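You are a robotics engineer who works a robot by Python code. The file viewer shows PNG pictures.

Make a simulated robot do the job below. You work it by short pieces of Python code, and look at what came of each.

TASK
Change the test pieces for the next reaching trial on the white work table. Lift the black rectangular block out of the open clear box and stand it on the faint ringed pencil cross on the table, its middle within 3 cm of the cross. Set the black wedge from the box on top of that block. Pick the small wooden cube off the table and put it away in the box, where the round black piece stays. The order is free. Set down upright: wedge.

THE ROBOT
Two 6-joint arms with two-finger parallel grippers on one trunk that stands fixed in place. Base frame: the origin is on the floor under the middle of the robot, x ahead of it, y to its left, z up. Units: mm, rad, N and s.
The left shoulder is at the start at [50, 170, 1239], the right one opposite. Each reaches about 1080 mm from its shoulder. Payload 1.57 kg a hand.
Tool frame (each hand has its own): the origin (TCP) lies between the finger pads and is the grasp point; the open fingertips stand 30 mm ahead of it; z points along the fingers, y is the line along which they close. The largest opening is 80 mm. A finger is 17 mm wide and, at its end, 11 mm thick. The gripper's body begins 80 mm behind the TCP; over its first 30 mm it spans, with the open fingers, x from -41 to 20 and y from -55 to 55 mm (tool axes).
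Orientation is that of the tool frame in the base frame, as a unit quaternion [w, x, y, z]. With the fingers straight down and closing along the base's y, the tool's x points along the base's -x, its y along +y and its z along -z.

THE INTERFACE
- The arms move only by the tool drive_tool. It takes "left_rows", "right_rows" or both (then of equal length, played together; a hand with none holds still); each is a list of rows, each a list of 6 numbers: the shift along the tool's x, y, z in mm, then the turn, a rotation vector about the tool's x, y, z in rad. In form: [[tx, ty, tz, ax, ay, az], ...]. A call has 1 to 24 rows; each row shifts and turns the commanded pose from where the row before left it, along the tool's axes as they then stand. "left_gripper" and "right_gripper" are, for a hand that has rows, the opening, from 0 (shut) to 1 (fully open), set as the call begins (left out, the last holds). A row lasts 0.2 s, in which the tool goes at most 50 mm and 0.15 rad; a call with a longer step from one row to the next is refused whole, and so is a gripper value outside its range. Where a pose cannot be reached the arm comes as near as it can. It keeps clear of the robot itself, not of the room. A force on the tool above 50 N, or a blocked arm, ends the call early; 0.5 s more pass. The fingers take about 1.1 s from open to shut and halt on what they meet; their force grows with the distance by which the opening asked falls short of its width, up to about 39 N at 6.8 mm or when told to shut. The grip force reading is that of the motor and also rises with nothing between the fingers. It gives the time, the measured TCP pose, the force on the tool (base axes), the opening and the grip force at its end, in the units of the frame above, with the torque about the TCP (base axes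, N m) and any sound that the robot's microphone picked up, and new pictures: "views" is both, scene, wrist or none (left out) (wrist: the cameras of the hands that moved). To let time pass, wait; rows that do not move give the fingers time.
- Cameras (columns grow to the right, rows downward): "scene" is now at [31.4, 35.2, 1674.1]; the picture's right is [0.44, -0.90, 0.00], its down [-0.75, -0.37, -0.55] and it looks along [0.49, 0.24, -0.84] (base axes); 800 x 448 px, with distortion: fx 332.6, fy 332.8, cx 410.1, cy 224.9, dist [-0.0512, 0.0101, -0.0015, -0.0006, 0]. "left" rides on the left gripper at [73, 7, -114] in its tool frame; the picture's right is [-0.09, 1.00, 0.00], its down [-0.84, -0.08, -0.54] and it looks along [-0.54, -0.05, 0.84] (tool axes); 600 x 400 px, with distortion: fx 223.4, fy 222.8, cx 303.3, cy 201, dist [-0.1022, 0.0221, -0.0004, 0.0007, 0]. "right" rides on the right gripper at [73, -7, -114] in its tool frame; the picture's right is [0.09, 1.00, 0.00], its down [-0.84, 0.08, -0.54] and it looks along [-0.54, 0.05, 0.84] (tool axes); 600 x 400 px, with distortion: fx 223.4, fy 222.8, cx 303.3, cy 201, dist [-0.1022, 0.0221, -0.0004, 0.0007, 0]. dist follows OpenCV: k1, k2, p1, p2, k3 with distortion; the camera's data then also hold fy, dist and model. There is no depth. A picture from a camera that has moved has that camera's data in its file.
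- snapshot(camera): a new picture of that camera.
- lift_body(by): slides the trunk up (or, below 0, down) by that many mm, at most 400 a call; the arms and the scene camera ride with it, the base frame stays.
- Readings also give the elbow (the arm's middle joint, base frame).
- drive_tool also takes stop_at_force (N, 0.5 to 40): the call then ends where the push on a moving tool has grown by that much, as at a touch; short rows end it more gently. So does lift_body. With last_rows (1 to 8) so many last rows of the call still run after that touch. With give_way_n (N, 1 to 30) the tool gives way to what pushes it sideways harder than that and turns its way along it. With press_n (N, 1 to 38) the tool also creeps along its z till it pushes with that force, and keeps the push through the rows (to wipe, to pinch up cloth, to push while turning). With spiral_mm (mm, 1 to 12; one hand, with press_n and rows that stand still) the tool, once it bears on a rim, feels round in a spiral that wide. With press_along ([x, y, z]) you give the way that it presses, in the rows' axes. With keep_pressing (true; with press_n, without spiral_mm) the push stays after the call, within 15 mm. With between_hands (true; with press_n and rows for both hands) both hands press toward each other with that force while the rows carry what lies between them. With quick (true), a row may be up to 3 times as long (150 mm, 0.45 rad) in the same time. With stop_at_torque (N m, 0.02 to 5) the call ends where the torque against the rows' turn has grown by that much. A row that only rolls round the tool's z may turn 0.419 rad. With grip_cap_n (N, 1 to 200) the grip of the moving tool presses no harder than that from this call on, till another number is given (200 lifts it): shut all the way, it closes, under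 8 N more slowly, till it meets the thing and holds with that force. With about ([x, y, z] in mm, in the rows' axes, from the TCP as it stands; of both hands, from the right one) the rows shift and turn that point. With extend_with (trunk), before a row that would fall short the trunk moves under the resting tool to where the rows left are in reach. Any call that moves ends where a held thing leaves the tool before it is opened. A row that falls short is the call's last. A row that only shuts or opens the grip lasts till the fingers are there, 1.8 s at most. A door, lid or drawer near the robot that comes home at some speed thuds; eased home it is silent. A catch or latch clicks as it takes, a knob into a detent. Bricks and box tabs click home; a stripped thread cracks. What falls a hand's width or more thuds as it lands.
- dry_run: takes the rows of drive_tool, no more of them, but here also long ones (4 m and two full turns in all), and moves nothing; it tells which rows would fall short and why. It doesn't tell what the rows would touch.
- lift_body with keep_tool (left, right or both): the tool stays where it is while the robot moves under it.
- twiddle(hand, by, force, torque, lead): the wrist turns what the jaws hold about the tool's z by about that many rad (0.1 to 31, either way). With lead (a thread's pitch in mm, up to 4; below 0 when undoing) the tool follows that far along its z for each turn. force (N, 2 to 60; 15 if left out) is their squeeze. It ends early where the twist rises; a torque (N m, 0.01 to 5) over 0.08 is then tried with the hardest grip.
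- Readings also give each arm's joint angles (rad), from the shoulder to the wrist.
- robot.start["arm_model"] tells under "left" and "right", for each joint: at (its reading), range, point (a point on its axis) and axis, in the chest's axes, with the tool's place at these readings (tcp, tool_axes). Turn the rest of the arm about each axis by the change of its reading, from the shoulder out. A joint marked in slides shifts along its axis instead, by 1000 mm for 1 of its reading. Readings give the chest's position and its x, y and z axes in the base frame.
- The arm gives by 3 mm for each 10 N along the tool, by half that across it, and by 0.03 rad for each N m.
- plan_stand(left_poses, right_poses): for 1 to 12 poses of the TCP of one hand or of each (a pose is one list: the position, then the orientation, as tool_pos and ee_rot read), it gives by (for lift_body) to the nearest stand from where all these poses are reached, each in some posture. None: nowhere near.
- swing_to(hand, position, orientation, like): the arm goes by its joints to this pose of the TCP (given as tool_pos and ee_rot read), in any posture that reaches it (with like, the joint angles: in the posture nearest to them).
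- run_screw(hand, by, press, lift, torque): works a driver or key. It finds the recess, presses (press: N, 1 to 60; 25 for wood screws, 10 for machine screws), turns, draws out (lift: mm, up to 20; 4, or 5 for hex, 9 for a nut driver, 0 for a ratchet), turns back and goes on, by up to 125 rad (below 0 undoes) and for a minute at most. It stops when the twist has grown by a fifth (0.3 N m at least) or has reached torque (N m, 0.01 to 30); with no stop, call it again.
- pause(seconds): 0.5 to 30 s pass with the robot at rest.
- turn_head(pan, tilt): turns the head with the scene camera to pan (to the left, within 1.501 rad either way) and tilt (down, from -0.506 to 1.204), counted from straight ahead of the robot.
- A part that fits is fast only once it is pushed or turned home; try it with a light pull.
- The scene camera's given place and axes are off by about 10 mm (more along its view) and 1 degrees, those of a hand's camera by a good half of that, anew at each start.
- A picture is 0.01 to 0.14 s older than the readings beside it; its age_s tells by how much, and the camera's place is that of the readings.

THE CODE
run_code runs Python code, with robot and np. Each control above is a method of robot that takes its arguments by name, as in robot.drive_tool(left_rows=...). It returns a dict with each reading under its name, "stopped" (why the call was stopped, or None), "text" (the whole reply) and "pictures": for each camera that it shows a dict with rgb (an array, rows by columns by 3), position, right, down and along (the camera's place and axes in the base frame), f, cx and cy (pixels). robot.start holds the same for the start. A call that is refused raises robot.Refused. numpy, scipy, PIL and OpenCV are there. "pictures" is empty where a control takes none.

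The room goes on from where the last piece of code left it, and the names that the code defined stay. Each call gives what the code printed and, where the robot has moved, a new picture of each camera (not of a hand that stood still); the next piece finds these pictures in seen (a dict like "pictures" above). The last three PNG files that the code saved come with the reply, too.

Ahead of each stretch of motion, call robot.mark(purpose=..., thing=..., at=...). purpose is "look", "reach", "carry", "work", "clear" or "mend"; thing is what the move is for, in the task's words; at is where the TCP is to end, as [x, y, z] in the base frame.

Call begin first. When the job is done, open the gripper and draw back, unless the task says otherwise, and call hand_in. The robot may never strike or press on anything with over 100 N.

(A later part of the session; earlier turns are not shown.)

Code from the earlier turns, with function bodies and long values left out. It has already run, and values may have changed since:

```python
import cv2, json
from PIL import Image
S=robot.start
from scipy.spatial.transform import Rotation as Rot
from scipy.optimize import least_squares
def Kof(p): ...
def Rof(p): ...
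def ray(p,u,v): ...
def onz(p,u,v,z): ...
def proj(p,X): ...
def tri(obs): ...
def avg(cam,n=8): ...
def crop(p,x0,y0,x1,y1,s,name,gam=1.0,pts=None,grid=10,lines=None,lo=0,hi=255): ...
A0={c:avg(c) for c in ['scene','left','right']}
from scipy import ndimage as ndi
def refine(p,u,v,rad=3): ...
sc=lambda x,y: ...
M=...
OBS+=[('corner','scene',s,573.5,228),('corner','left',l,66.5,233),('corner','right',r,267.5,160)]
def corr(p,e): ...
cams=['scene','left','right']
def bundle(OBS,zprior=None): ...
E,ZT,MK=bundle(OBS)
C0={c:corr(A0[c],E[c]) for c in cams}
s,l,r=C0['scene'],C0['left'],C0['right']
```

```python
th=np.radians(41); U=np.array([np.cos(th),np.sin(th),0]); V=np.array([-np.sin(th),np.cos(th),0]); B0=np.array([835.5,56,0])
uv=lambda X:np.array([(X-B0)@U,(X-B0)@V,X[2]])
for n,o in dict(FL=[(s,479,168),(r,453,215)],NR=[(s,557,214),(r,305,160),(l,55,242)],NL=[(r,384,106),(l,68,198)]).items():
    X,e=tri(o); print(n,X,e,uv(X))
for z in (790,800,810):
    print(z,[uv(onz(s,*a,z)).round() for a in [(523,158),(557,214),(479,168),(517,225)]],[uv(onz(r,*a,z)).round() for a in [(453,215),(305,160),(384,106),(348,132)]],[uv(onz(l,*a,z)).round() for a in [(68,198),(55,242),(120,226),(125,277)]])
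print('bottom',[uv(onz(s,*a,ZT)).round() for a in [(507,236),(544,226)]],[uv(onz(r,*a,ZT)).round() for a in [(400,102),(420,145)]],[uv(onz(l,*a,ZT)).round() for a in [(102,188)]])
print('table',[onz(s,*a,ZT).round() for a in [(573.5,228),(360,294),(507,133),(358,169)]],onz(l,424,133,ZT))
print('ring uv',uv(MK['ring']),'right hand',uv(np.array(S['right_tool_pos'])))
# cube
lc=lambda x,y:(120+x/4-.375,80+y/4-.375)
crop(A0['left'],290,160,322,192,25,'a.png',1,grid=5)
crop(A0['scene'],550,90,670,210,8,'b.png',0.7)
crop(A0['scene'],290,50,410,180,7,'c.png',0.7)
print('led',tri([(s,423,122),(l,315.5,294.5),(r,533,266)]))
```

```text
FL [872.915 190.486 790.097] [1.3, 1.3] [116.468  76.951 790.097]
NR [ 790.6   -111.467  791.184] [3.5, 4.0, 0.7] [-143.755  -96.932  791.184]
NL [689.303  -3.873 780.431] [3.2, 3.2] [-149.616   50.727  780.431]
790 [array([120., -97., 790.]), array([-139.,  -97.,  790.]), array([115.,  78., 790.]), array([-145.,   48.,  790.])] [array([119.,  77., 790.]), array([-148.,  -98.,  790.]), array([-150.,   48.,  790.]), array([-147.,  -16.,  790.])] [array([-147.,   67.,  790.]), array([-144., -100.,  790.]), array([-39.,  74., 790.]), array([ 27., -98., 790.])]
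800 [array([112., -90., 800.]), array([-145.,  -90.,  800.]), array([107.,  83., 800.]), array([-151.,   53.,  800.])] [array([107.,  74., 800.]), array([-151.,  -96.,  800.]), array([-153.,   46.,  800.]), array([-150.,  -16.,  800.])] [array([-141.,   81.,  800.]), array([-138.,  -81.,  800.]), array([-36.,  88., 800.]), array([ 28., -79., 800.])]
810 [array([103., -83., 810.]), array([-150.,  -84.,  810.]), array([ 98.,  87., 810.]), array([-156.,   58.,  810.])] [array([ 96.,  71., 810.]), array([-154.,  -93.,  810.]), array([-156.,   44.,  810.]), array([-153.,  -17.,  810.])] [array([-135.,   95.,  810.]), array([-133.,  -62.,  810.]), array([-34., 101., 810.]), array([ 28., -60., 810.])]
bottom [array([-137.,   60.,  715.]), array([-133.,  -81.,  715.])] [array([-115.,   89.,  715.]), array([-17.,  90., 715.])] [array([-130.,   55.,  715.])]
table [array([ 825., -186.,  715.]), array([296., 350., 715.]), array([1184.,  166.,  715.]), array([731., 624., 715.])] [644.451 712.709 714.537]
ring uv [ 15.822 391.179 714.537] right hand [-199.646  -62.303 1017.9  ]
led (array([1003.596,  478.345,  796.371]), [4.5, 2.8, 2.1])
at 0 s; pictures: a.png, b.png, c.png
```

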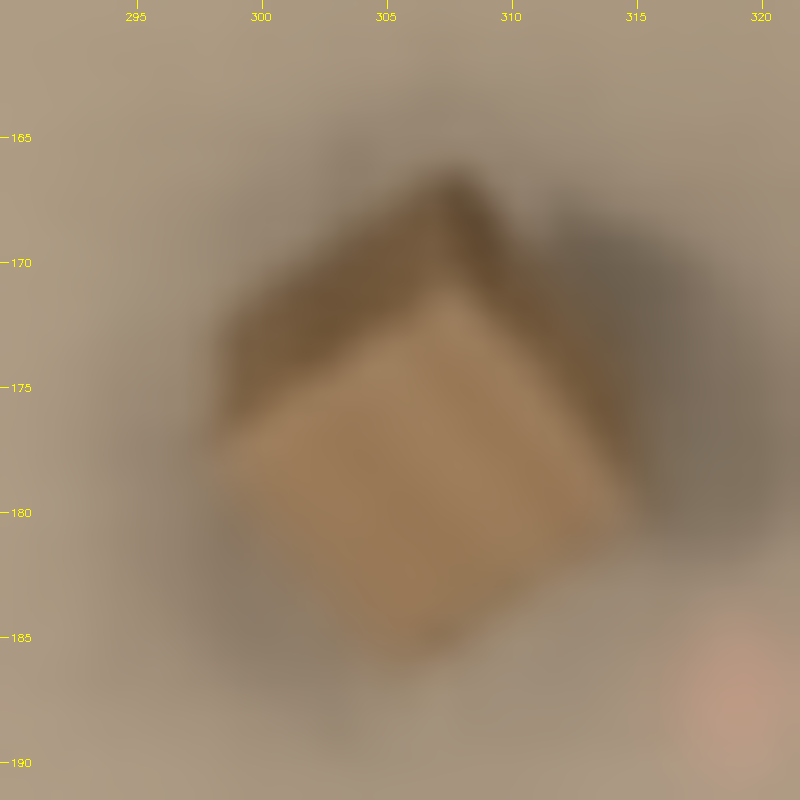

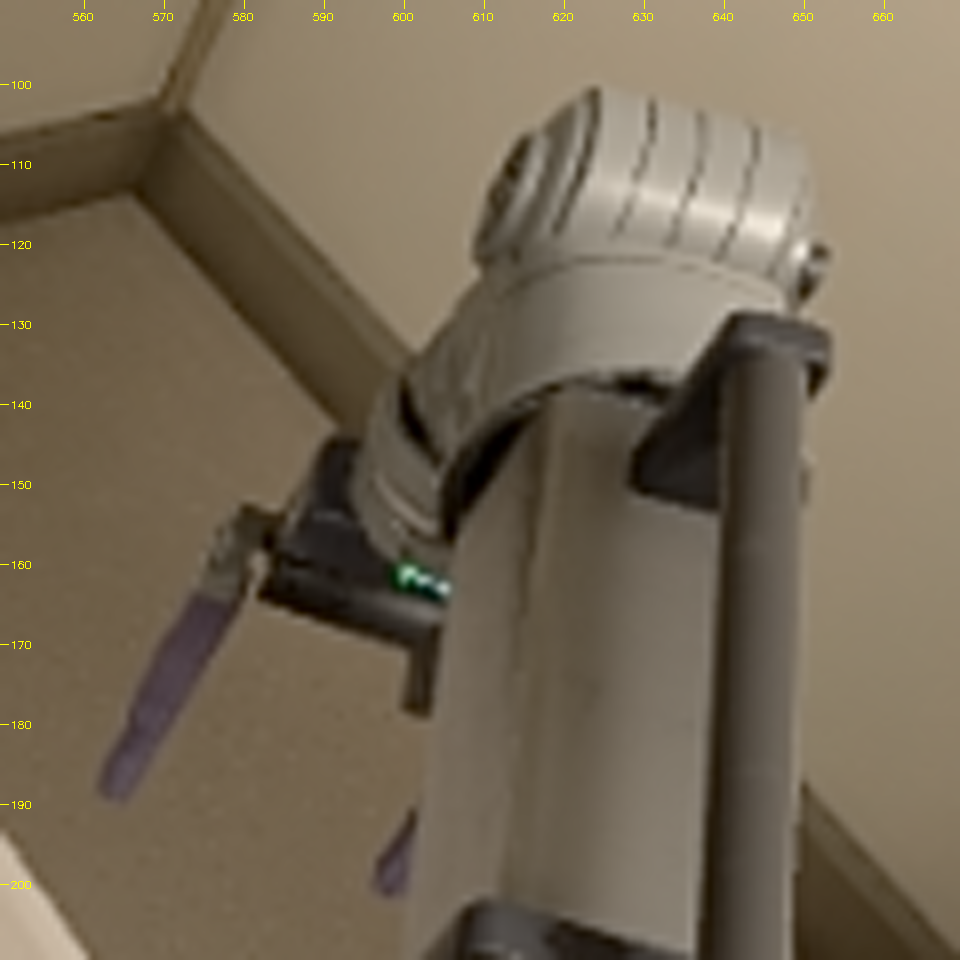

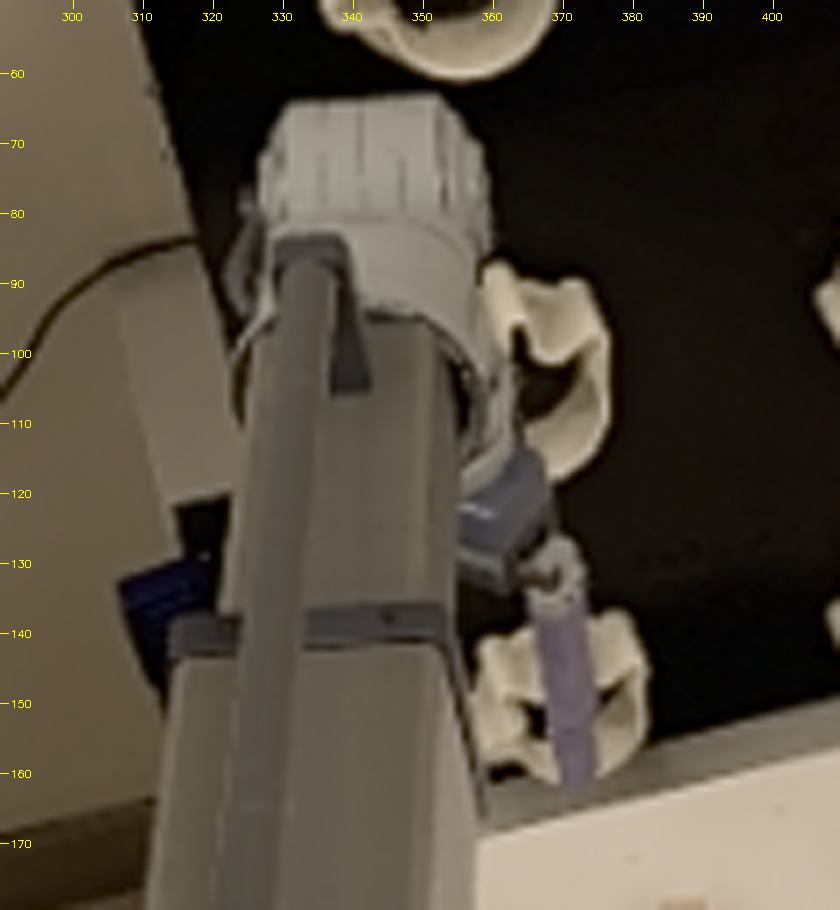

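```python
print('counter',tri([(s,746,204),(r,46,267)]))
cube=[onz(l,*a,ZT+25) for a in [(307.5,171),(297.8,177.3),(305.7,186.7),(315.3,180.3)]]; print(np.array(cube),np.mean(cube,0))
ST=dict(S)
def Rq(q): return Rot.from_quat([q[1],q[2],q[3],q[0]])
def Rdown(yaw): return Rot.from_euler('z',yaw)*Rot.from_euler('y',np.pi)
def pose(h): return np.array(ST[h+'_tool_pos'],float),Rq(ST[h+'_ee_rot'])
def upd(R,show=True):
    ST.update({k:v for k,v in R.items() if k!='pictures'})
    if show:
        print('t',R['clock'],'stopped',R['stopped'])
        for h in ('left','right'):
            if h+'_tool_pos' in R:
                p,q=pose(h); e=(q*Rot.from_euler('y',-np.pi)).as_euler('xyz',degrees=True)
                print(' ',h,p,'uv',uv(p)[:2].round(1),'rpy',e.round(2),'F',R[h+'_ft_force'],'T',R[h+'_ft_torque'],'w',R[h+'_grip_width'],'gf',R[h+'_grip_force'])
        for ln in R['text'].split('\n'):
            if 'sound' in ln or 'hear' in ln: print(ln)
    return R
def rows_to(h,p1,R1=None,n=None,vmax=42,wmax=0.12):
    p0,R0=pose(h); p1=np.array(p1,float)
    if len(p1)==2: p1=np.r_[p1,p0[2]]
    if R1 is None: R1=R0
    rv=(R0.inv()*R1).as_rotvec()
    if n is None: n=int(max(2,np.ceil(1.57*np.linalg.norm(p1-p0)/vmax),np.ceil(1.57*np.linalg.norm(rv)/wmax)))
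    ss=(1-np.cos(np.pi*np.arange(n+1)/n))/2; rows=[]
    for a,b in zip(ss[:-1],ss[1:]):
        Ra=R0*Rot.from_rotvec(rv*a)
        rows.append([float(x) for x in np.r_[Ra.inv().apply((p1-p0)*(b-a)),rv*(b-a)]])
    return rows
LR=rows_to('left',B0[:2],Rdown(th)); RR=rows_to('right',[656,-180],Rdown(np.radians(-5)),n=len(LR))
print(len(LR),robot.dry_run(left_rows=LR,right_rows=RR)['text'])
```

```text
counter (array([1032.337, -630.304,  865.747]), [0.6, 0.6])
[[694.352 486.197 739.537]
 [706.114 466.399 739.537]
 [728.337 479.929 739.537]
 [715.668 499.817 739.537]] [711.118 483.085 739.537]
19 left hand would fall short: row 16 (row 16: the arm can't take that pose from this posture; short by 11.0 mm and 0.017 rad; another posture of the arm reaches the last pose; with extend_with the robot looks for a place from which the rows are in reach)
at 0 s; pictures: scene
```

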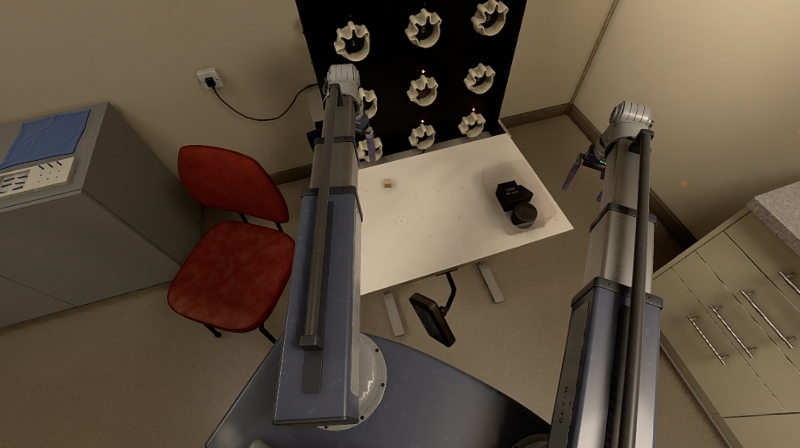

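```python
for n in (19,22,24):
    LR=rows_to('left',B0[:2],Rdown(th),n=n)
    print(n,robot.dry_run(left_rows=LR)['text'])
    RR=rows_to('right',[656,-180],Rdown(np.radians(-5)),n=len(LR))
    print(n,robot.dry_run(left_rows=LR,right_rows=RR)['text'])
for t in ([885,15],[850,170],[830,300],[591,362],[711,483]):
    LR=rows_to('left',t,Rdown(th),n=24)
    print(t,robot.dry_run(left_rows=LR)['text'])
```

```text
19 left hand would fall short: row 16 (row 16: the arm can't take that pose from this posture; short by 11.0 mm and 0.017 rad; another posture of the arm reaches the last pose; with extend_with the robot looks for a place from which the rows are in reach)
19 left hand would fall short: row 16 (row 16: the arm can't take that pose from this posture; short by 11.0 mm and 0.017 rad; another posture of the arm reaches the last pose; with extend_with the robot looks for a place from which the rows are in reach)
22 left hand would fall short: row 16 (row 16: the arm can't take that pose from this posture; short by 19.0 mm and 0.035 rad; another posture of the arm reaches the last pose; with extend_with the robot looks for a place from which the rows are in reach)
22 left hand would fall short: row 16 (row 16: the arm can't take that pose from this posture; short by 19.0 mm and 0.035 rad; another posture of the arm reaches the last pose; with extend_with the robot looks for a place from which the rows are in reach)
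24 left hand would fall short: row 16 (row 16: the arm can't take that pose from this posture; short by 19.0 mm and 0.035 rad; another posture of the arm reaches the last pose; with extend_with the robot looks for a place from which the rows are in reach)
24 left hand would fall short: row 16 (row 16: the arm can't take that pose from this posture; short by 19.0 mm and 0.035 rad; another posture of the arm reaches the last pose; with extend_with the robot looks for a place from which the rows are in reach)
[885, 15] left hand would fall short: row 16 (row 16: the arm can't take that pose from this posture; short by 21.0 mm and 0.035 rad; another posture of the arm reaches the last pose; with extend_with the robot looks for a place from which the rows are in reach)
[850, 170] left hand would fall short: row 16 (row 16: the arm can't take that pose from this posture; short by 12.0 mm and 0.017 rad; another posture of the arm reaches the last pose; with extend_with the robot looks for a place from which the rows are in reach)
[830, 300] every row is in reach
[591, 362] every row is in reach
[711, 483] every row is in reach
at 0 s; pictures: scene
```

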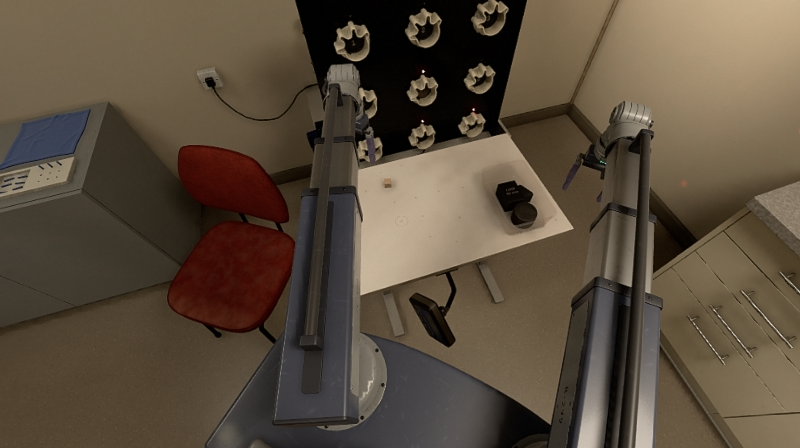

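```python
def prof(n,ramp=3):
    w=np.array([min(1,(i+.6)/ramp,(n-1-i+.6)/ramp) for i in range(n)]); return np.r_[0,np.cumsum(w)/w.sum()]
def rows_to(h,p1,R1=None,n=None,vmax=44,wmax=0.12):
    p0,R0=pose(h); p1=np.array(p1,float)
    if len(p1)==2: p1=np.r_[p1,p0[2]]
    if R1 is None: R1=R0
    rv=(R0.inv()*R1).as_rotvec()
    if n is None:
        n=2
        while np.diff(prof(n)).max()*max(np.linalg.norm(p1-p0)/vmax,np.linalg.norm(rv)/wmax)>1: n+=1
    ss=prof(n); rows=[]
    for a,b in zip(ss[:-1],ss[1:]):
        Ra=R0*Rot.from_rotvec(rv*a)
        rows.append([float(x) for x in np.r_[Ra.inv().apply((p1-p0)*(b-a)),rv*(b-a)]])
    return rows
LR=rows_to('left',B0[:2],Rdown(th)); RR=rows_to('right',[656,-180],Rdown(np.radians(-5)),n=len(LR))
print(len(LR),robot.dry_run(left_rows=LR,right_rows=RR)['text'])
print(robot.dry_run(left_rows=rows_to('left',[885,15],Rdown(th),n=15))['text'])
```

```text
15 every row is in reach
every row is in reach
at 0 s; pictures: scene
```

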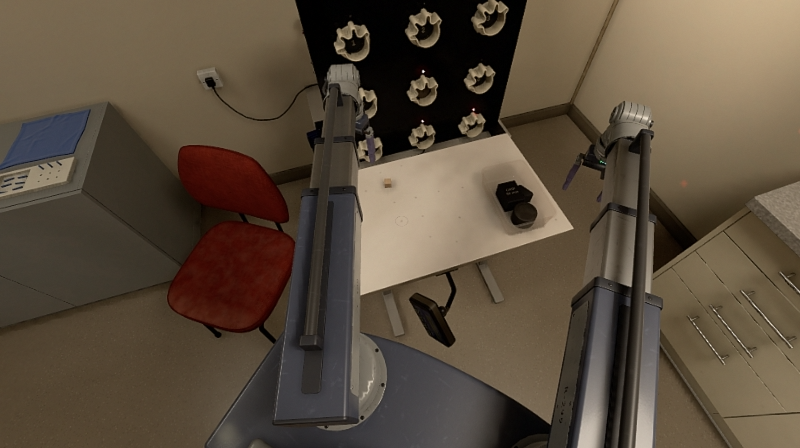

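```python
robot.mark(purpose='reach',thing='black rectangular block',at=[835.5,56,770])
R=upd(robot.drive_tool(left_rows=LR,right_rows=RR))
A1={c:avg(c) for c in cams}
if R['stopped'] is None and np.linalg.norm(pose('left')[0][:2]-B0[:2])<8:
    R=upd(robot.lift_body(by=850-pose('left')[0][2]))
    A2={c:avg(c) for c in cams}
    crop(A2['left'],150,20,450,280,3.5,'b.png',0.6,grid=20)
crop(A1['left'],220,0,380,150,6,'a.png',0.6)
```

```text
t 3.3 stopped None
  left [ 817.8   89.5 1018. ] uv [ 8.6 36.9] rpy [ 0.18  0.18 37.81] F [0.5, 0.4, 0.0] T [0.01, 0.05, 0.0] w 79.7 gf 0.0
  right [ 658.8 -179.1 1016.7] uv [-287.6  -61.5] rpy [-0.    0.11 -4.59] F [0.4, -0.1, -0.6] T [0.04, -0.02, -0.02] w 79.9 gf 0.0
at 3 s; pictures: scene, right, left, a.png
```

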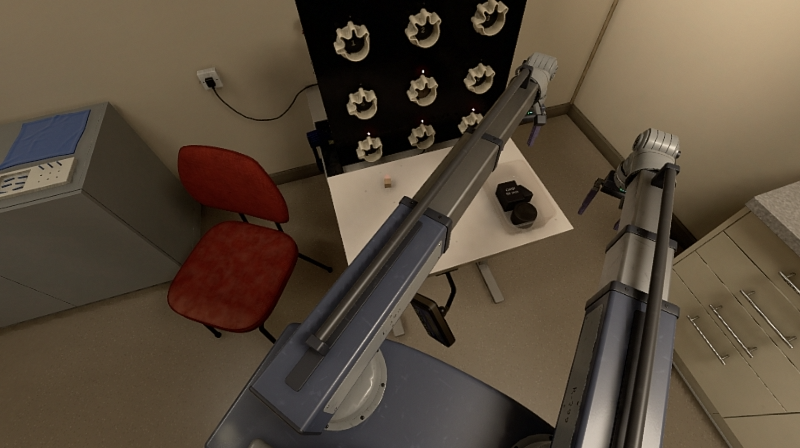

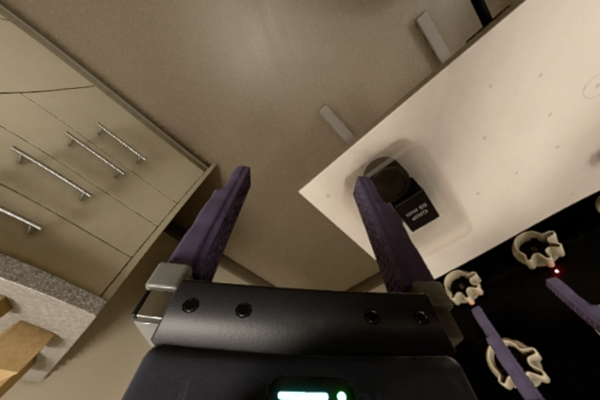

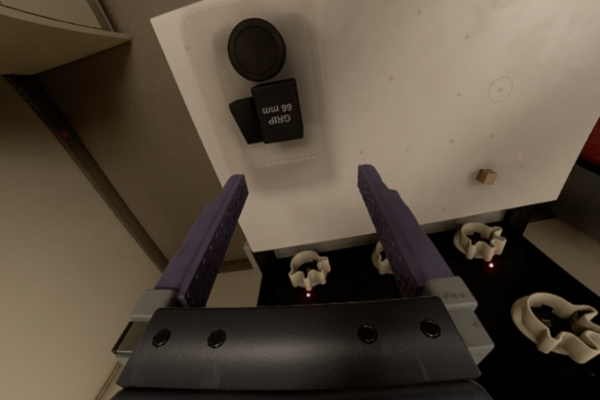

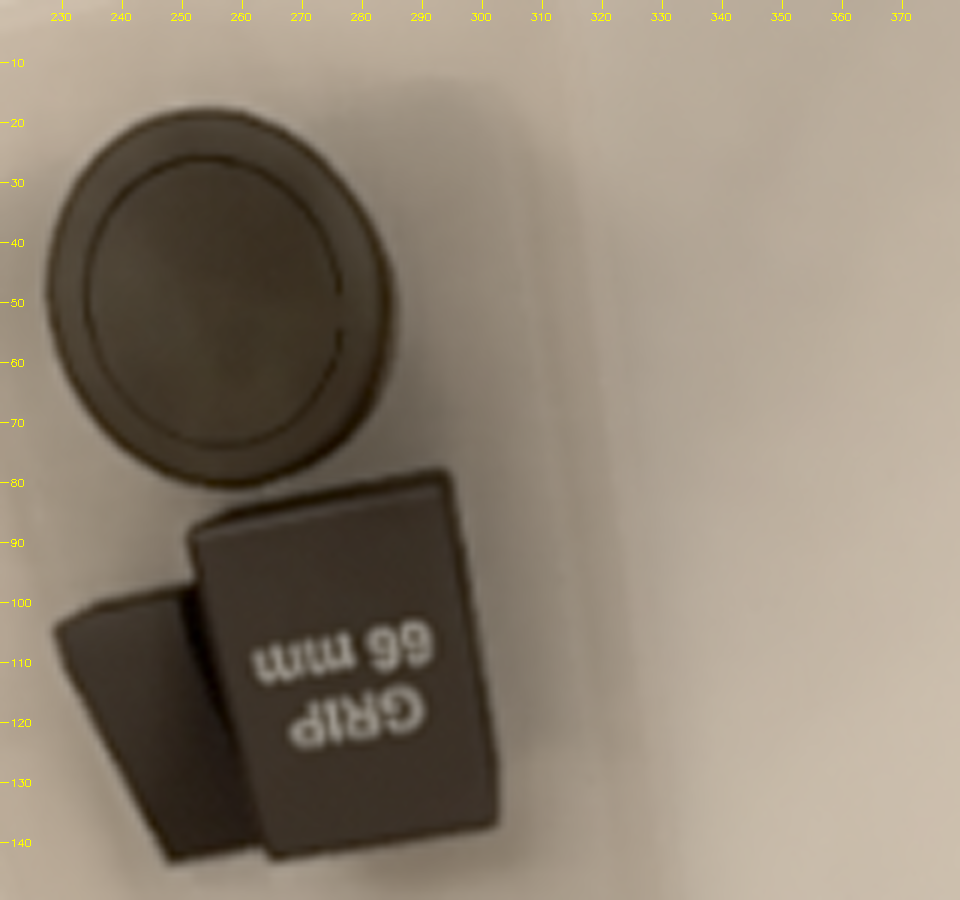

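```python
print(R['text'])
Q=robot.snapshot(camera='left'); print(Q['text']); print(Q['pictures']['left']['position'],A1['left']['position'],seen['left']['position'])
print(np.array(LR))
```

```text
clock: 3.3
left_tool_pos: [817.8, 89.5, 1018.0]
left_ee_rot: [-0.002, -0.324, 0.946, 0.001]
left_ft_force: [0.5, 0.4, 0.0]
left_ft_torque: [0.01, 0.05, 0.0]
left_grip_width: 79.7
left_grip_force: 0.0
left_joint angles: [-0.105, 0.0, 0.183, 0.188, 0.0, -1.576, 0.763]
left_elbow: [716.1, 98.4, 1239.6]
left hand out of reach, approached as far as the arm can: row 13 (row 13: the arm can't take that pose from this posture; short by 13.0 mm and 0.017 rad)
right_tool_pos: [658.8, -179.1, 1016.7]
right_ee_rot: [-0.001, 0.04, 0.999, 0.0]
right_ft_force: [0.4, -0.1, -0.6]
right_ft_torque: [0.04, -0.02, -0.02]
right_grip_width: 79.9
right_grip_force: 0.0
right_joint angles: [0.014, 0.0, 0.089, 0.12, 0.0, -1.574, 0.066]
right_elbow: [557.0, -177.1, 1238.2]
left joints allow a turn about the tool's z of: [3.665, -2.094]
right joints allow a turn about the tool's z of: [2.793, -2.967]
trunk travel left (down, up): [-744.0, 226.0]
chest position: [0.9, -0.0, 1238.9]
chest axes: [[1.0, -0.0001, -0.0008], [0.0001, 1.0, 0.0001], [0.0008, -0.0001, 1.0]]
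head pan, tilt: [0.456, 0.991]
taken
[ 757.5   51.6 1133.5] [ 757.5   51.6 1133.5] [ 757.5   51.6 1133.5]
[[ -4.167  -7.061   0.008  -0.      0.     -0.012]
 [-10.891 -18.957   0.022  -0.      0.     -0.031]
 [-16.726 -31.344   0.033  -0.      0.     -0.051]
 [-17.436 -37.1     0.033  -0.      0.     -0.059]
 [-15.231 -38.059   0.029  -0.      0.     -0.059]
 [-12.974 -38.886   0.024  -0.      0.     -0.059]
 [-10.672 -39.58    0.02   -0.      0.     -0.059]
 [ -8.334 -40.137   0.016  -0.      0.     -0.059]
 [ -5.966 -40.557   0.013  -0.      0.     -0.059]
 [ -3.579 -40.837   0.01   -0.      0.     -0.059]
 [ -1.179 -40.977   0.007  -0.      0.     -0.059]
 [  1.225 -40.975   0.004  -0.      0.     -0.059]
 [  3.142 -35.388   0.002  -0.      0.     -0.051]
 [  3.038 -21.651   0.001  -0.      0.     -0.031]
 [  1.392  -8.08    0.     -0.      0.     -0.012]]
at 3 s; pictures: none, as the robot has not moved
```

```python
def add_obs(A,cs=('left','right'),names=None,thr=2.0):
    out=[]
    for c in cs:
        p=A[c]; q=corr(p,E[c]); g=p['rgb'].mean(2)
        for k,X in MK.items():
            if k=='corner' or (names and k not in names): continue
            d=(X-q['position']); 
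            if d@q['along']/np.linalg.norm(d)<0.5: continue
            u,v=proj(q,X)[0]
            if not(6<u<g.shape[1]-6 and 6<v<g.shape[0]-6): continue
            w=g[int(v)-5:int(v)+6,int(u)-5:int(u)+6]
            if w.min()<100 or np.median(w)-w.min()<5: continue
            uu,vv=refine(p,u,v,3)
            print(c,k,round(u,1),round(v,1),round(uu-u,2),round(vv-v,2))
            if np.hypot(uu-u,vv-v)<thr: out.append((k,c,p,uu,vv))
    return out
O1=add_obs(A1,thr=3.5)
E,ZT,MK=bundle(OBS+O1); print(E,MK['ring'])
crop(A1['left'],220,70,310,150,11,'a.png',0.6,hi=100,grid=5)
```

```text
left m1 465.6 33.3 0.9 3.12
left m10 480.1 197.6 0.37 1.95
left m11 443.4 206.7 0.47 1.95
left m12 186.4 44.7 -0.11 3.37
left m2 417.7 8.4 1.02 3.34
left m3 457.7 91.7 0.81 2.75
left m4 389.7 75.7 1.0 2.76
left m5 490.2 133.1 0.56 2.4
left m6 450.9 138.3 0.63 2.4
left m7 406.2 146.7 0.7 2.47
left m8 359.9 149.7 0.77 2.37
left m9 519.7 164.5 0.5 2.02
left ring 499.1 86.6 0.7 2.84
right m1 540.5 74.9 -0.34 -0.33
right m11 572.4 193.7 -0.06 -0.28
right m12 328.8 195.1 -1.07 0.25
right m2 490.2 85.9 -0.23 -0.32
right m3 549.8 114.3 -0.24 -0.25
right m4 484.2 137.9 -0.15 -0.39
right m6 557.2 146.5 -0.22 -0.21
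right m7 516.2 172.7 -0.16 -0.23
right m8 477.4 193.5 -0.12 -0.39
rms 0.408194415178748 z 713.3640864438084 2.7342779764226854
{'scene': array([-0.235, -0.771, -4.473,  0.001,  0.017,  0.006]), 'left': array([ 3.591, -4.686,  4.244,  0.003, -0.003,  0.008]), 'right': array([ 2.514, -0.23 , -6.212, -0.005, -0.   ,  0.004])} [587.39  364.376 713.364]
at 3 s; pictures: a.png
```

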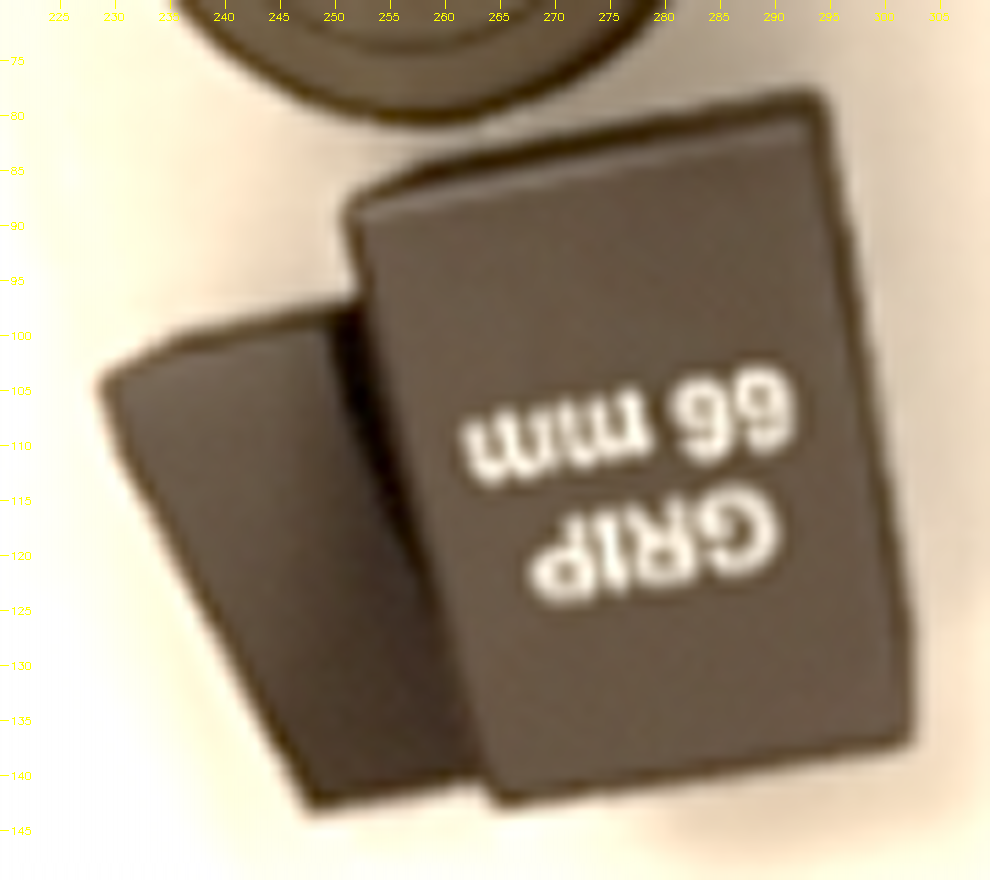

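```python
s,l,r=[corr(A0[c],E[c]) for c in cams]; l1=corr(A1['left'],E['left'])
def show(n,o):
    X,e=tri(o); print(n,X.round(1),uv(X).round(1),e); return X
c1=show('top NL',[(s,507.3,201.7),(r,398.5,162.5),(l,116,230.5),(l1,294.2,80.5)])
c2=show('top FL',[(s,497.7,183.7),(r,415.5,195.3),(l1,303,137.3)])
c3=show('top FR',[(s,514,180),(l,143,263),(l1,264.2,143.7)])
c4=show('top NR',[(s,524.5,197.5),(l,110,245.3),(l1,250.4,87.7)])
show('bot NL',[(s,504.3,211.5),(r,388.6,151.7),(l,131.3,216.5),(l1,294.5,77.2)])
show('w top NR',[(s,532.8,193),(l,115,255),(l1,228.3,104)])
show('w bot NR',[(s,529,201.3),(r,347,185.7),(l1,235.5,99.7)])
show('w far R',[(s,520,184.3),(l,151,258.3),(l1,247.5,144)])
print(np.mean([c1,c2,c3,c4],0))
print([uv(onz(l1,*a,774)).round(1) for a in [(294.2,80.5),(303,137.3),(264.2,143.7),(250.4,87.7)]])
print('wedge top',[uv(onz(l1,*a,760)).round(1) for a in [(228.3,104),(249.5,100.5)]])
# finger tips in tool frame
p,q=pose('left')
for a in [(244,174),(233,174),(358.5,164.5),(370,164.5)]:
    print(q.inv().apply(onz(l1,*a,p[2]-30)-p), q.inv().apply(onz(A1['left'],*a,p[2]-30)-p))
crop(A1['left'],130,150,490,330,3,'a.png',0.6,grid=20)
```

```text
top NL [780.3  54.5 774.5] [-42.6  35.1 774.5] [1.7, 1.9, 1.9, 0.6]
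top FL [844.8 111.  771.8] [ 43.1  35.4 771.8] [0.3, 0.8, 0.8]
top FR [886.9  63.9 772.5] [ 44.  -27.8 772.5] [0.5, 0.1, 0.5]
top NR [823.2   7.7 774.2] [-41.  -28.4 774.2] [1.9, 1.3, 1.8]
bot NL [780.6  53.3 719.4] [-43.2  34.  719.4] [0.2, 1.0, 0.3, 1.0]
w top NR [864.9 -12.8 764.1] [-23.  -71.2 764.1] [1.6, 1.2, 1.9]
w bot NR [864.3 -13.9 719.8] [-24.1 -71.6 719.8] [1.2, 1.1, 0.9]
w far R [922.2  39.  723.7] [ 54.3 -69.7 723.7] [0.8, 0.8, 0.5]
[833.832  59.276 773.253]
[array([-42.3,  35.6, 774. ]), array([ 42. ,  36.2, 774. ]), array([ 43.3, -27.8, 774. ]), array([-42.7, -28.9, 774. ])]
wedge top [array([-24.5, -72.5, 760. ]), array([-24., -38., 760.])]
[  8.479 -36.147  29.912] [  5.35  -42.096  29.883]
[  9.209 -43.89   29.889] [  6.181 -50.15   29.86 ]
[ 8.787 42.688 30.164] [ 4.942 40.054 30.144]
[ 8.18  50.557 30.187] [ 4.237 48.258 30.167]
at 3 s; pictures: a.png
```

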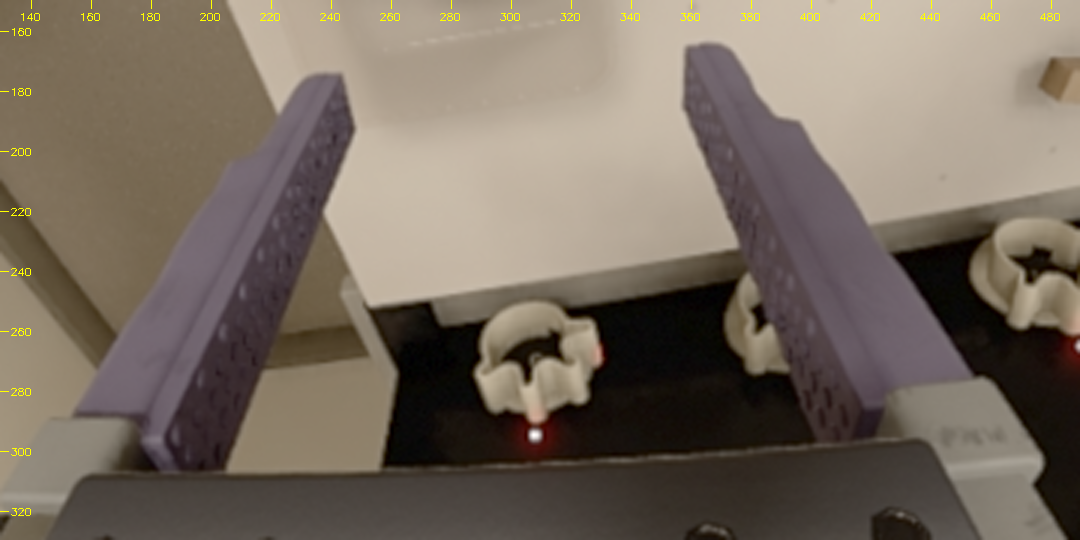

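```python
pL0=np.array(S['left_tool_pos']);qL0=Rq(S['left_ee_rot']); pR0=np.array(S['right_tool_pos']);qR0=Rq(S['right_ee_rot'])
def bundle(OBS,zprior=None):
    names=sorted({o[0] for o in OBS}); ids=sorted({id(o[2]) for o in OBS}); nn=19+2*len(names)
    x0=np.r_[np.zeros(18),713,np.concatenate([onz(*[o for o in OBS if o[0]==n][0][2:],713)[:2] for n in names]),np.zeros(6*len(ids))]
    grp={i:[o for o in OBS if id(o[2])==i] for i in ids}
    def res(x):
        out=[]
        for m,i in enumerate(ids):
            g=grp[i]; ci=cams.index(g[0][1]); e=x[nn+6*m:nn+6*m+6]
            X=[[x[19+2*names.index(o[0])],x[20+2*names.index(o[0])],x[18]] for o in g]
            out+=list(((proj(corr(g[0][2],x[6*ci:6*ci+6]+e),X)-[o[3:] for o in g])/0.3).ravel())
            out+=list(e[:3]/0.7)+list(e[3:]/0.0012)
        for i,(a,b) in enumerate([(7,.012),(3.5,.007),(3.5,.007)]):
            out+=list(x[6*i:6*i+3]/a)+list(x[6*i+3:6*i+6]/b)
        q=corr(A0['left'],x[6:12])
        a,b=[qL0.inv().apply(onz(q,*t,pL0[2]-30)-pL0) for t in [(244,174),(358.5,164.5)]]
        out+=[(a[1]+b[1])/2/0.5,((a[0]+b[0])/2-8)/1.5]
        if zprior: out.append((x[18]-zprior)/1.)
        return np.array(out)
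    R=least_squares(res,x0,x_scale='jac')
    x=R.x; sd=np.sqrt(np.diag(np.linalg.inv(R.jac.T@R.jac)))
    print('rms',np.sqrt(np.mean(R.fun**2)),'z',x[18],sd[18])
    return {c:x[6*i:6*i+6] for i,c in enumerate(cams)},x[18],{n:np.r_[x[19+2*j:21+2*j],x[18]] for j,n in enumerate(names)}
E,ZT,MK=bundle(OBS+O1); print(E,MK['ring'])
s,l,r=[corr(A0[c],E[c]) for c in cams]; l1=corr(A1['left'],E['left'])
cs=np.array([onz(l1,*a,ZT+60) for a in [(294.2,80.5),(303,137.3),(264.2,143.7),(250.4,87.7)]]); print([uv(c).round(1) for c in cs])
G=cs.mean(0)+12*U; print(G,uv(G))
robot.mark(purpose='reach',thing='black rectangular block',at=[float(G[0]),float(G[1]),783])
R=upd(robot.drive_tool(left_rows=rows_to('left',G[:2],Rdown(th),n=4)))
if 'out of reach' in R['text']: print(R['text'])
if R['stopped'] is None and np.linalg.norm(pose('left')[0][:2]-G[:2])<8:
    R=upd(robot.lift_body(by=835-pose('left')[0][2]))
    A2={c:avg(c) for c in cams}
    crop(A2['left'],180,60,420,280,4,'b.png',0.6,grid=20)
```

```text
rms 0.38780829674180745 z 714.9800290337124 2.3421959491234405
{'scene': array([ 3.941, -2.362, -3.074,  0.001,  0.018,  0.007]), 'left': array([ 0.554, -2.561,  4.549,  0.004, -0.004,  0.008]), 'right': array([ 1.407,  2.435, -5.255, -0.004, -0.001,  0.005])} [590.025 361.928 714.98 ]
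[array([-40.6,  32.5, 775. ]), array([ 43.7,  33.2, 775. ]), array([ 45.1, -30.7, 775. ]), array([-40.9, -31.9, 775. ])]
[845.432  65.662 774.98 ] [ 13.834   0.776 774.98 ]
t 4.4 stopped None
  left [ 843.8   68.  1018. ] uv [14.1  3.6] rpy [-0.36  0.01 40.49] F [0.1, 0.2, -0.1] T [0.0, 0.0, 0.0] w 79.7 gf 0.0
  right [ 658.9 -178.8 1016.7] uv [-287.3  -61.3] rpy [-0.    0.11 -4.47] F [0.6, 0.1, -0.1] T [-0.05, 0.01, -0.01] w 79.9 gf 0.2
t 7.1 stopped None
  left [843.9  67.7 834.9] uv [14.   3.3] rpy [-0.47  0.05 40.49] F [0.0, -0.1, 0.8] T [-0.03, 0.0, -0.02] w 79.7 gf 0.1
  right [ 659.1 -177.8  835.6] uv [-286.5  -60.7] rpy [-0.    0.11 -4.59] F [0.1, 0.3, -0.2] T [-0.03, -0.01, 0.01] w 79.9 gf 0.0
at 7 s; pictures: scene, right, left, b.png
```

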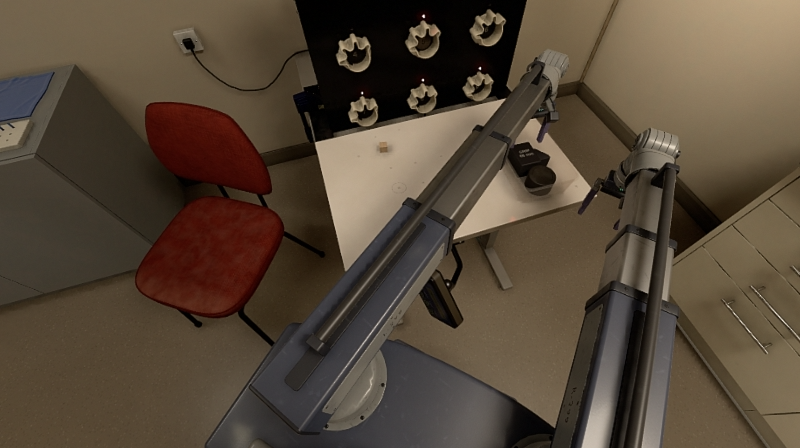

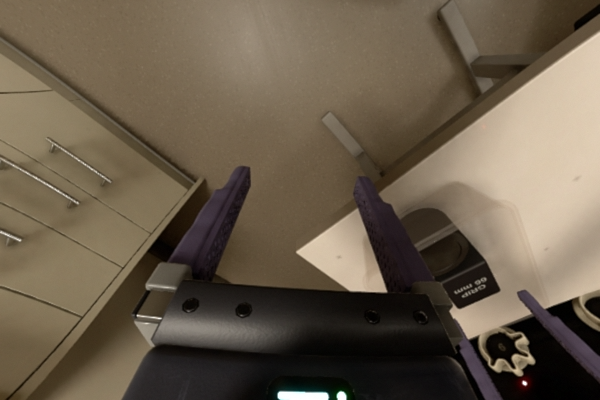

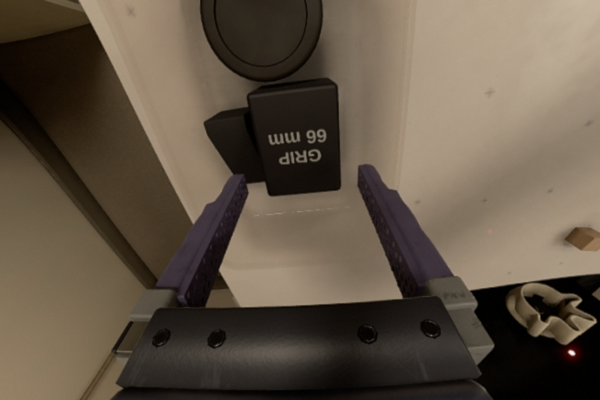

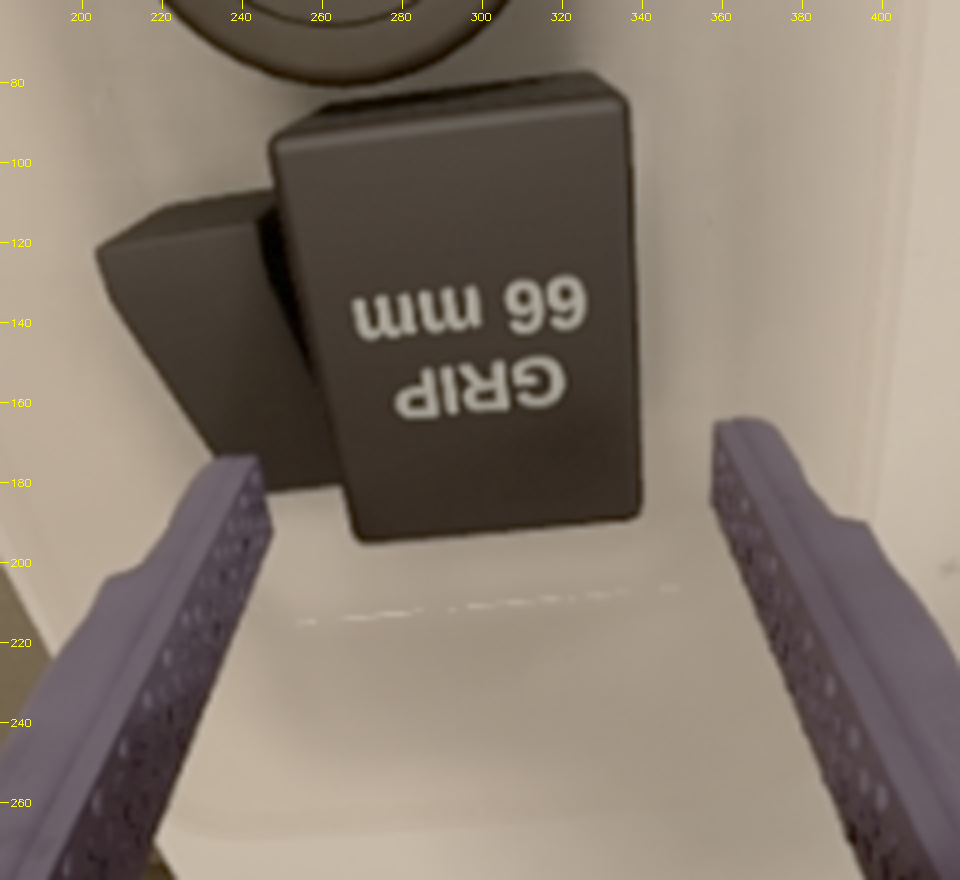

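```python
O2=add_obs(A2,thr=3.0)
E,ZT,MK=bundle(OBS+O1+O2); print(E,MK['ring'])
s,l,r=[corr(A0[c],E[c]) for c in cams]; l1=corr(A1['left'],E['left']); l2=corr(A2['left'],E['left']); s2=corr(A2['scene'],E['scene'])
c1=show('top NL',[(s,507.3,201.7),(r,398.5,162.5),(l,116,230.5),(l1,294.2,80.5),(l2,337,84)])
c2=show('top FL',[(s,497.7,183.7),(r,415.5,195.3),(l1,303,137.3),(l2,340.3,189)])
c3=show('top FR',[(s,514,180),(l,143,263),(l1,264.2,143.7),(l2,267.5,195.8)])
c4=show('top NR',[(s,524.5,197.5),(l,110,245.3),(l1,250.4,87.7),(l2,246.3,94)])
show('bot NL',[(s,504.3,211.5),(r,388.6,151.7),(l,131.3,216.5),(l1,294.5,77.2),(l2,327.5,76.8)])
show('w top NR',[(s,532.8,193),(l,115,255),(l1,228.3,104),(l2,203,122)])
show('w bot NR',[(s,529,201.3),(r,347,185.7),(l1,235.5,99.7),(l2,222,110.5)])
print([uv(onz(l2,*a,774)).round(1) for a in [(337,84),(340.3,189),(267.5,195.8),(246.3,94)]])
print('wedge top',[uv(onz(l2,*a,764)).round(1) for a in [(203,122),(243,114.5),(207,134),(246,127)]])
print('wedge far',[uv(onz(l2,*a,723)).round(1) for a in [(246,183),(264,181)]])
crop(A2['left'],195,95,275,195,10,'a.png',0.8,hi=70,grid=10)
crop(A2['scene'],495,130,565,205,13,'b.png',0.6,hi=120,grid=5)
```

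```text
left m10 558.9 262.9 1.67 -0.02
left m11 507.5 272.6 1.29 0.11
left m12 130.8 12.6 -0.16 -0.73
left m3 586.2 124.2 2.05 -1.17
left m4 488.1 93.6 1.07 -1.37
left m6 548.1 191.1 1.6 -0.48
left m8 416.0 202.3 0.91 -0.71
right m12 339.1 255.4 -0.52 1.26
right m4 576.8 177.3 -0.2 0.67
right m8 546.0 248.0 -0.13 0.58
rms 0.3992685890055749 z 715.1748334917112 2.1769601847351345
{'scene': array([ 3.91 , -2.466, -2.307,  0.001,  0.018,  0.007]), 'left': array([ 0.71 , -2.073,  5.042,  0.002, -0.003,  0.008]), 'right': array([ 1.727,  1.815, -4.953, -0.004, -0.001,  0.005])} [589.849 361.619 715.175]
top NL [782.5  52.8 776. ] [-42.   32.4 776. ] [1.7, 1.3, 2.6, 1.4, 0.6]
top FL [846.6 109.5 773.8] [ 43.4  33.1 773.8] [0.3, 0.6, 0.6, 1.1]
top FR [889.6  61.9 773.3] [ 44.7 -31.  773.3] [0.8, 1.1, 0.8, 0.7]
top NR [825.4   5.6 775.4] [-40.7 -31.4 775.4] [2.3, 1.6, 0.6, 1.5]
bot NL [782.7  51.4 721.1] [-42.9  31.1 721.1] [0.4, 1.1, 0.8, 0.4, 1.5]
w top NR [866.8 -14.8 765.2] [-22.8 -74.  765.2] [2.2, 1.3, 0.4, 1.8]
w bot NR [865.7 -15.  722. ] [-23.8 -73.4 722. ] [0.7, 1.1, 0.9, 1.8]
[array([-42.4,  32.5, 774. ]), array([ 42.6,  34. , 774. ]), array([ 44. , -31.5, 774. ]), array([-42. , -31.9, 774. ])]
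wedge top [array([-24.4, -74.4, 764. ]), array([-26.4, -40.3, 764. ]), array([-14.4, -74.1, 764. ]), array([-16.4, -40. , 764. ])]
wedge far [array([ 55.3, -65.9, 723. ]), array([ 54.7, -44.8, 723. ])]
at 7 s; pictures: a.png, b.png
```

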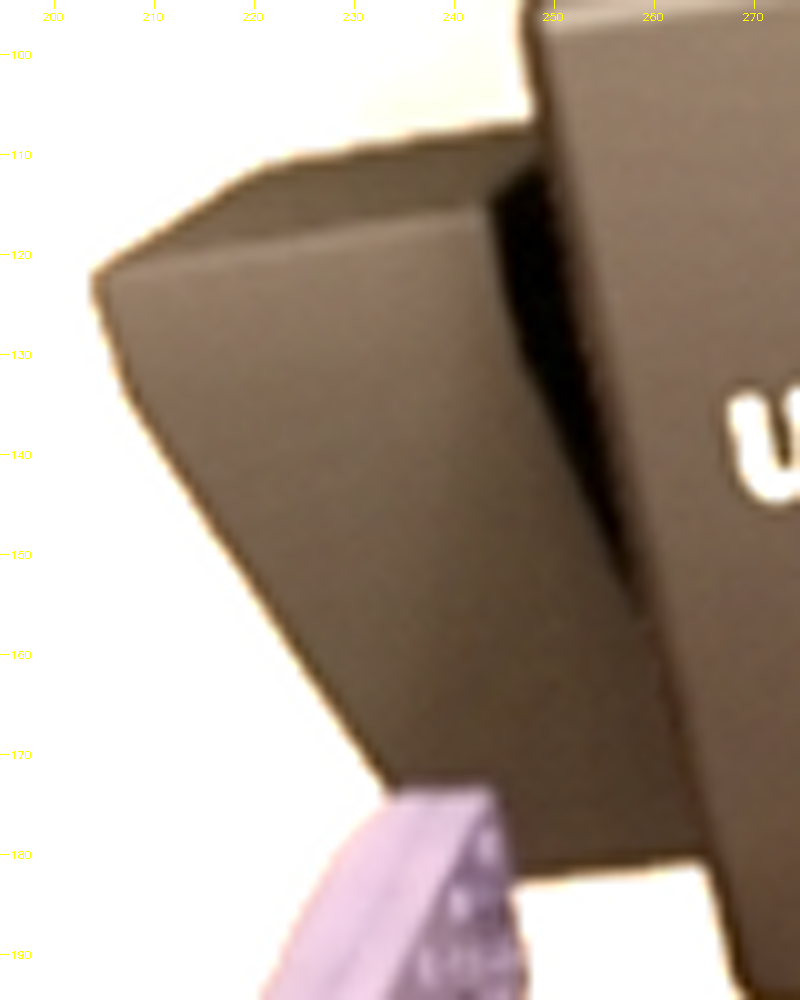

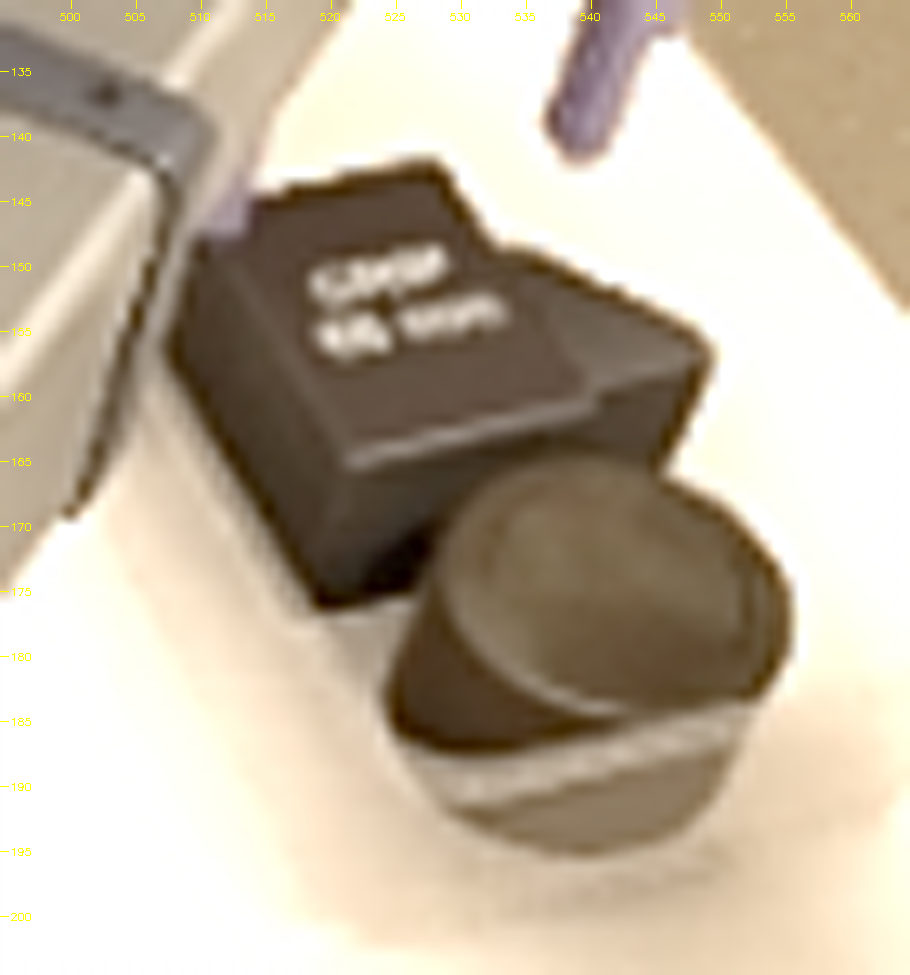

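```python
R=upd(robot.lift_body(by=785.5-pose('left')[0][2],stop_at_force=5))
if R['stopped'] is None:
    R=upd(robot.drive_tool(left_rows=[[0]*6],left_gripper=0.0))
    A3={c:avg(c) for c in cams}
else: print(R['text'])
```

```text
t 10.9 stopped the force on the tool changed by as much as was asked; the commanded pose is now the measured one
  left [843.4  67.9 786. ] uv [13.8  3.8] rpy [-0.47  0.05 40.49] F [0.1, 1.5, 1.7] T [0.0, -0.05, 0.01] w 79.7 gf 0.1
  right [ 659.7 -179.1  785.6] uv [-286.9  -62.1] rpy [-0.    0.11 -4.59] F [0.4, -0.6, 0.1] T [-0.01, 0.0, 0.01] w 79.9 gf 0.1
clock: 10.9
left_tool_pos: [843.4, 67.9, 786.0]
left_ee_rot: [0.001, -0.346, 0.938, -0.004]
left_ft_force: [0.1, 1.5, 1.7]
left_ft_torque: [0.0, -0.05, 0.01]
left_grip_width: 79.7
left_grip_force: 0.1
left_joint angles: [-0.126, 0.0, 0.195, 0.202, 0.005, -1.564, 0.834]
left_elbow: [740.8, 82.5, 1007.5]
right_tool_pos: [659.7, -179.1, 785.6]
right_ee_rot: [-0.001, 0.04, 0.999, 0.0]
right_ft_force: [0.4, -0.6, 0.1]
right_ft_torque: [-0.01, 0.0, 0.01]
right_grip_width: 79.9
right_grip_force: 0.1
right_joint angles: [0.014, 0.0, 0.089, 0.119, 0.0, -1.574, 0.065]
right_elbow: [560.5, -178.3, 1008.1]
trunk travel left (down, up): [-513.0, 457.0]
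chest position: [0.7, -0.2, 1006.8]
chest axes: [[1.0, 0.0, -0.0008], [0.0, 1.0, 0.0001], [0.0008, -0.0001, 1.0]]
head pan, tilt: [0.456, 0.991]
stopped: the force on the tool changed by as much as was asked; the commanded pose is now the measured one
at 11 s; pictures: scene, right, left
```

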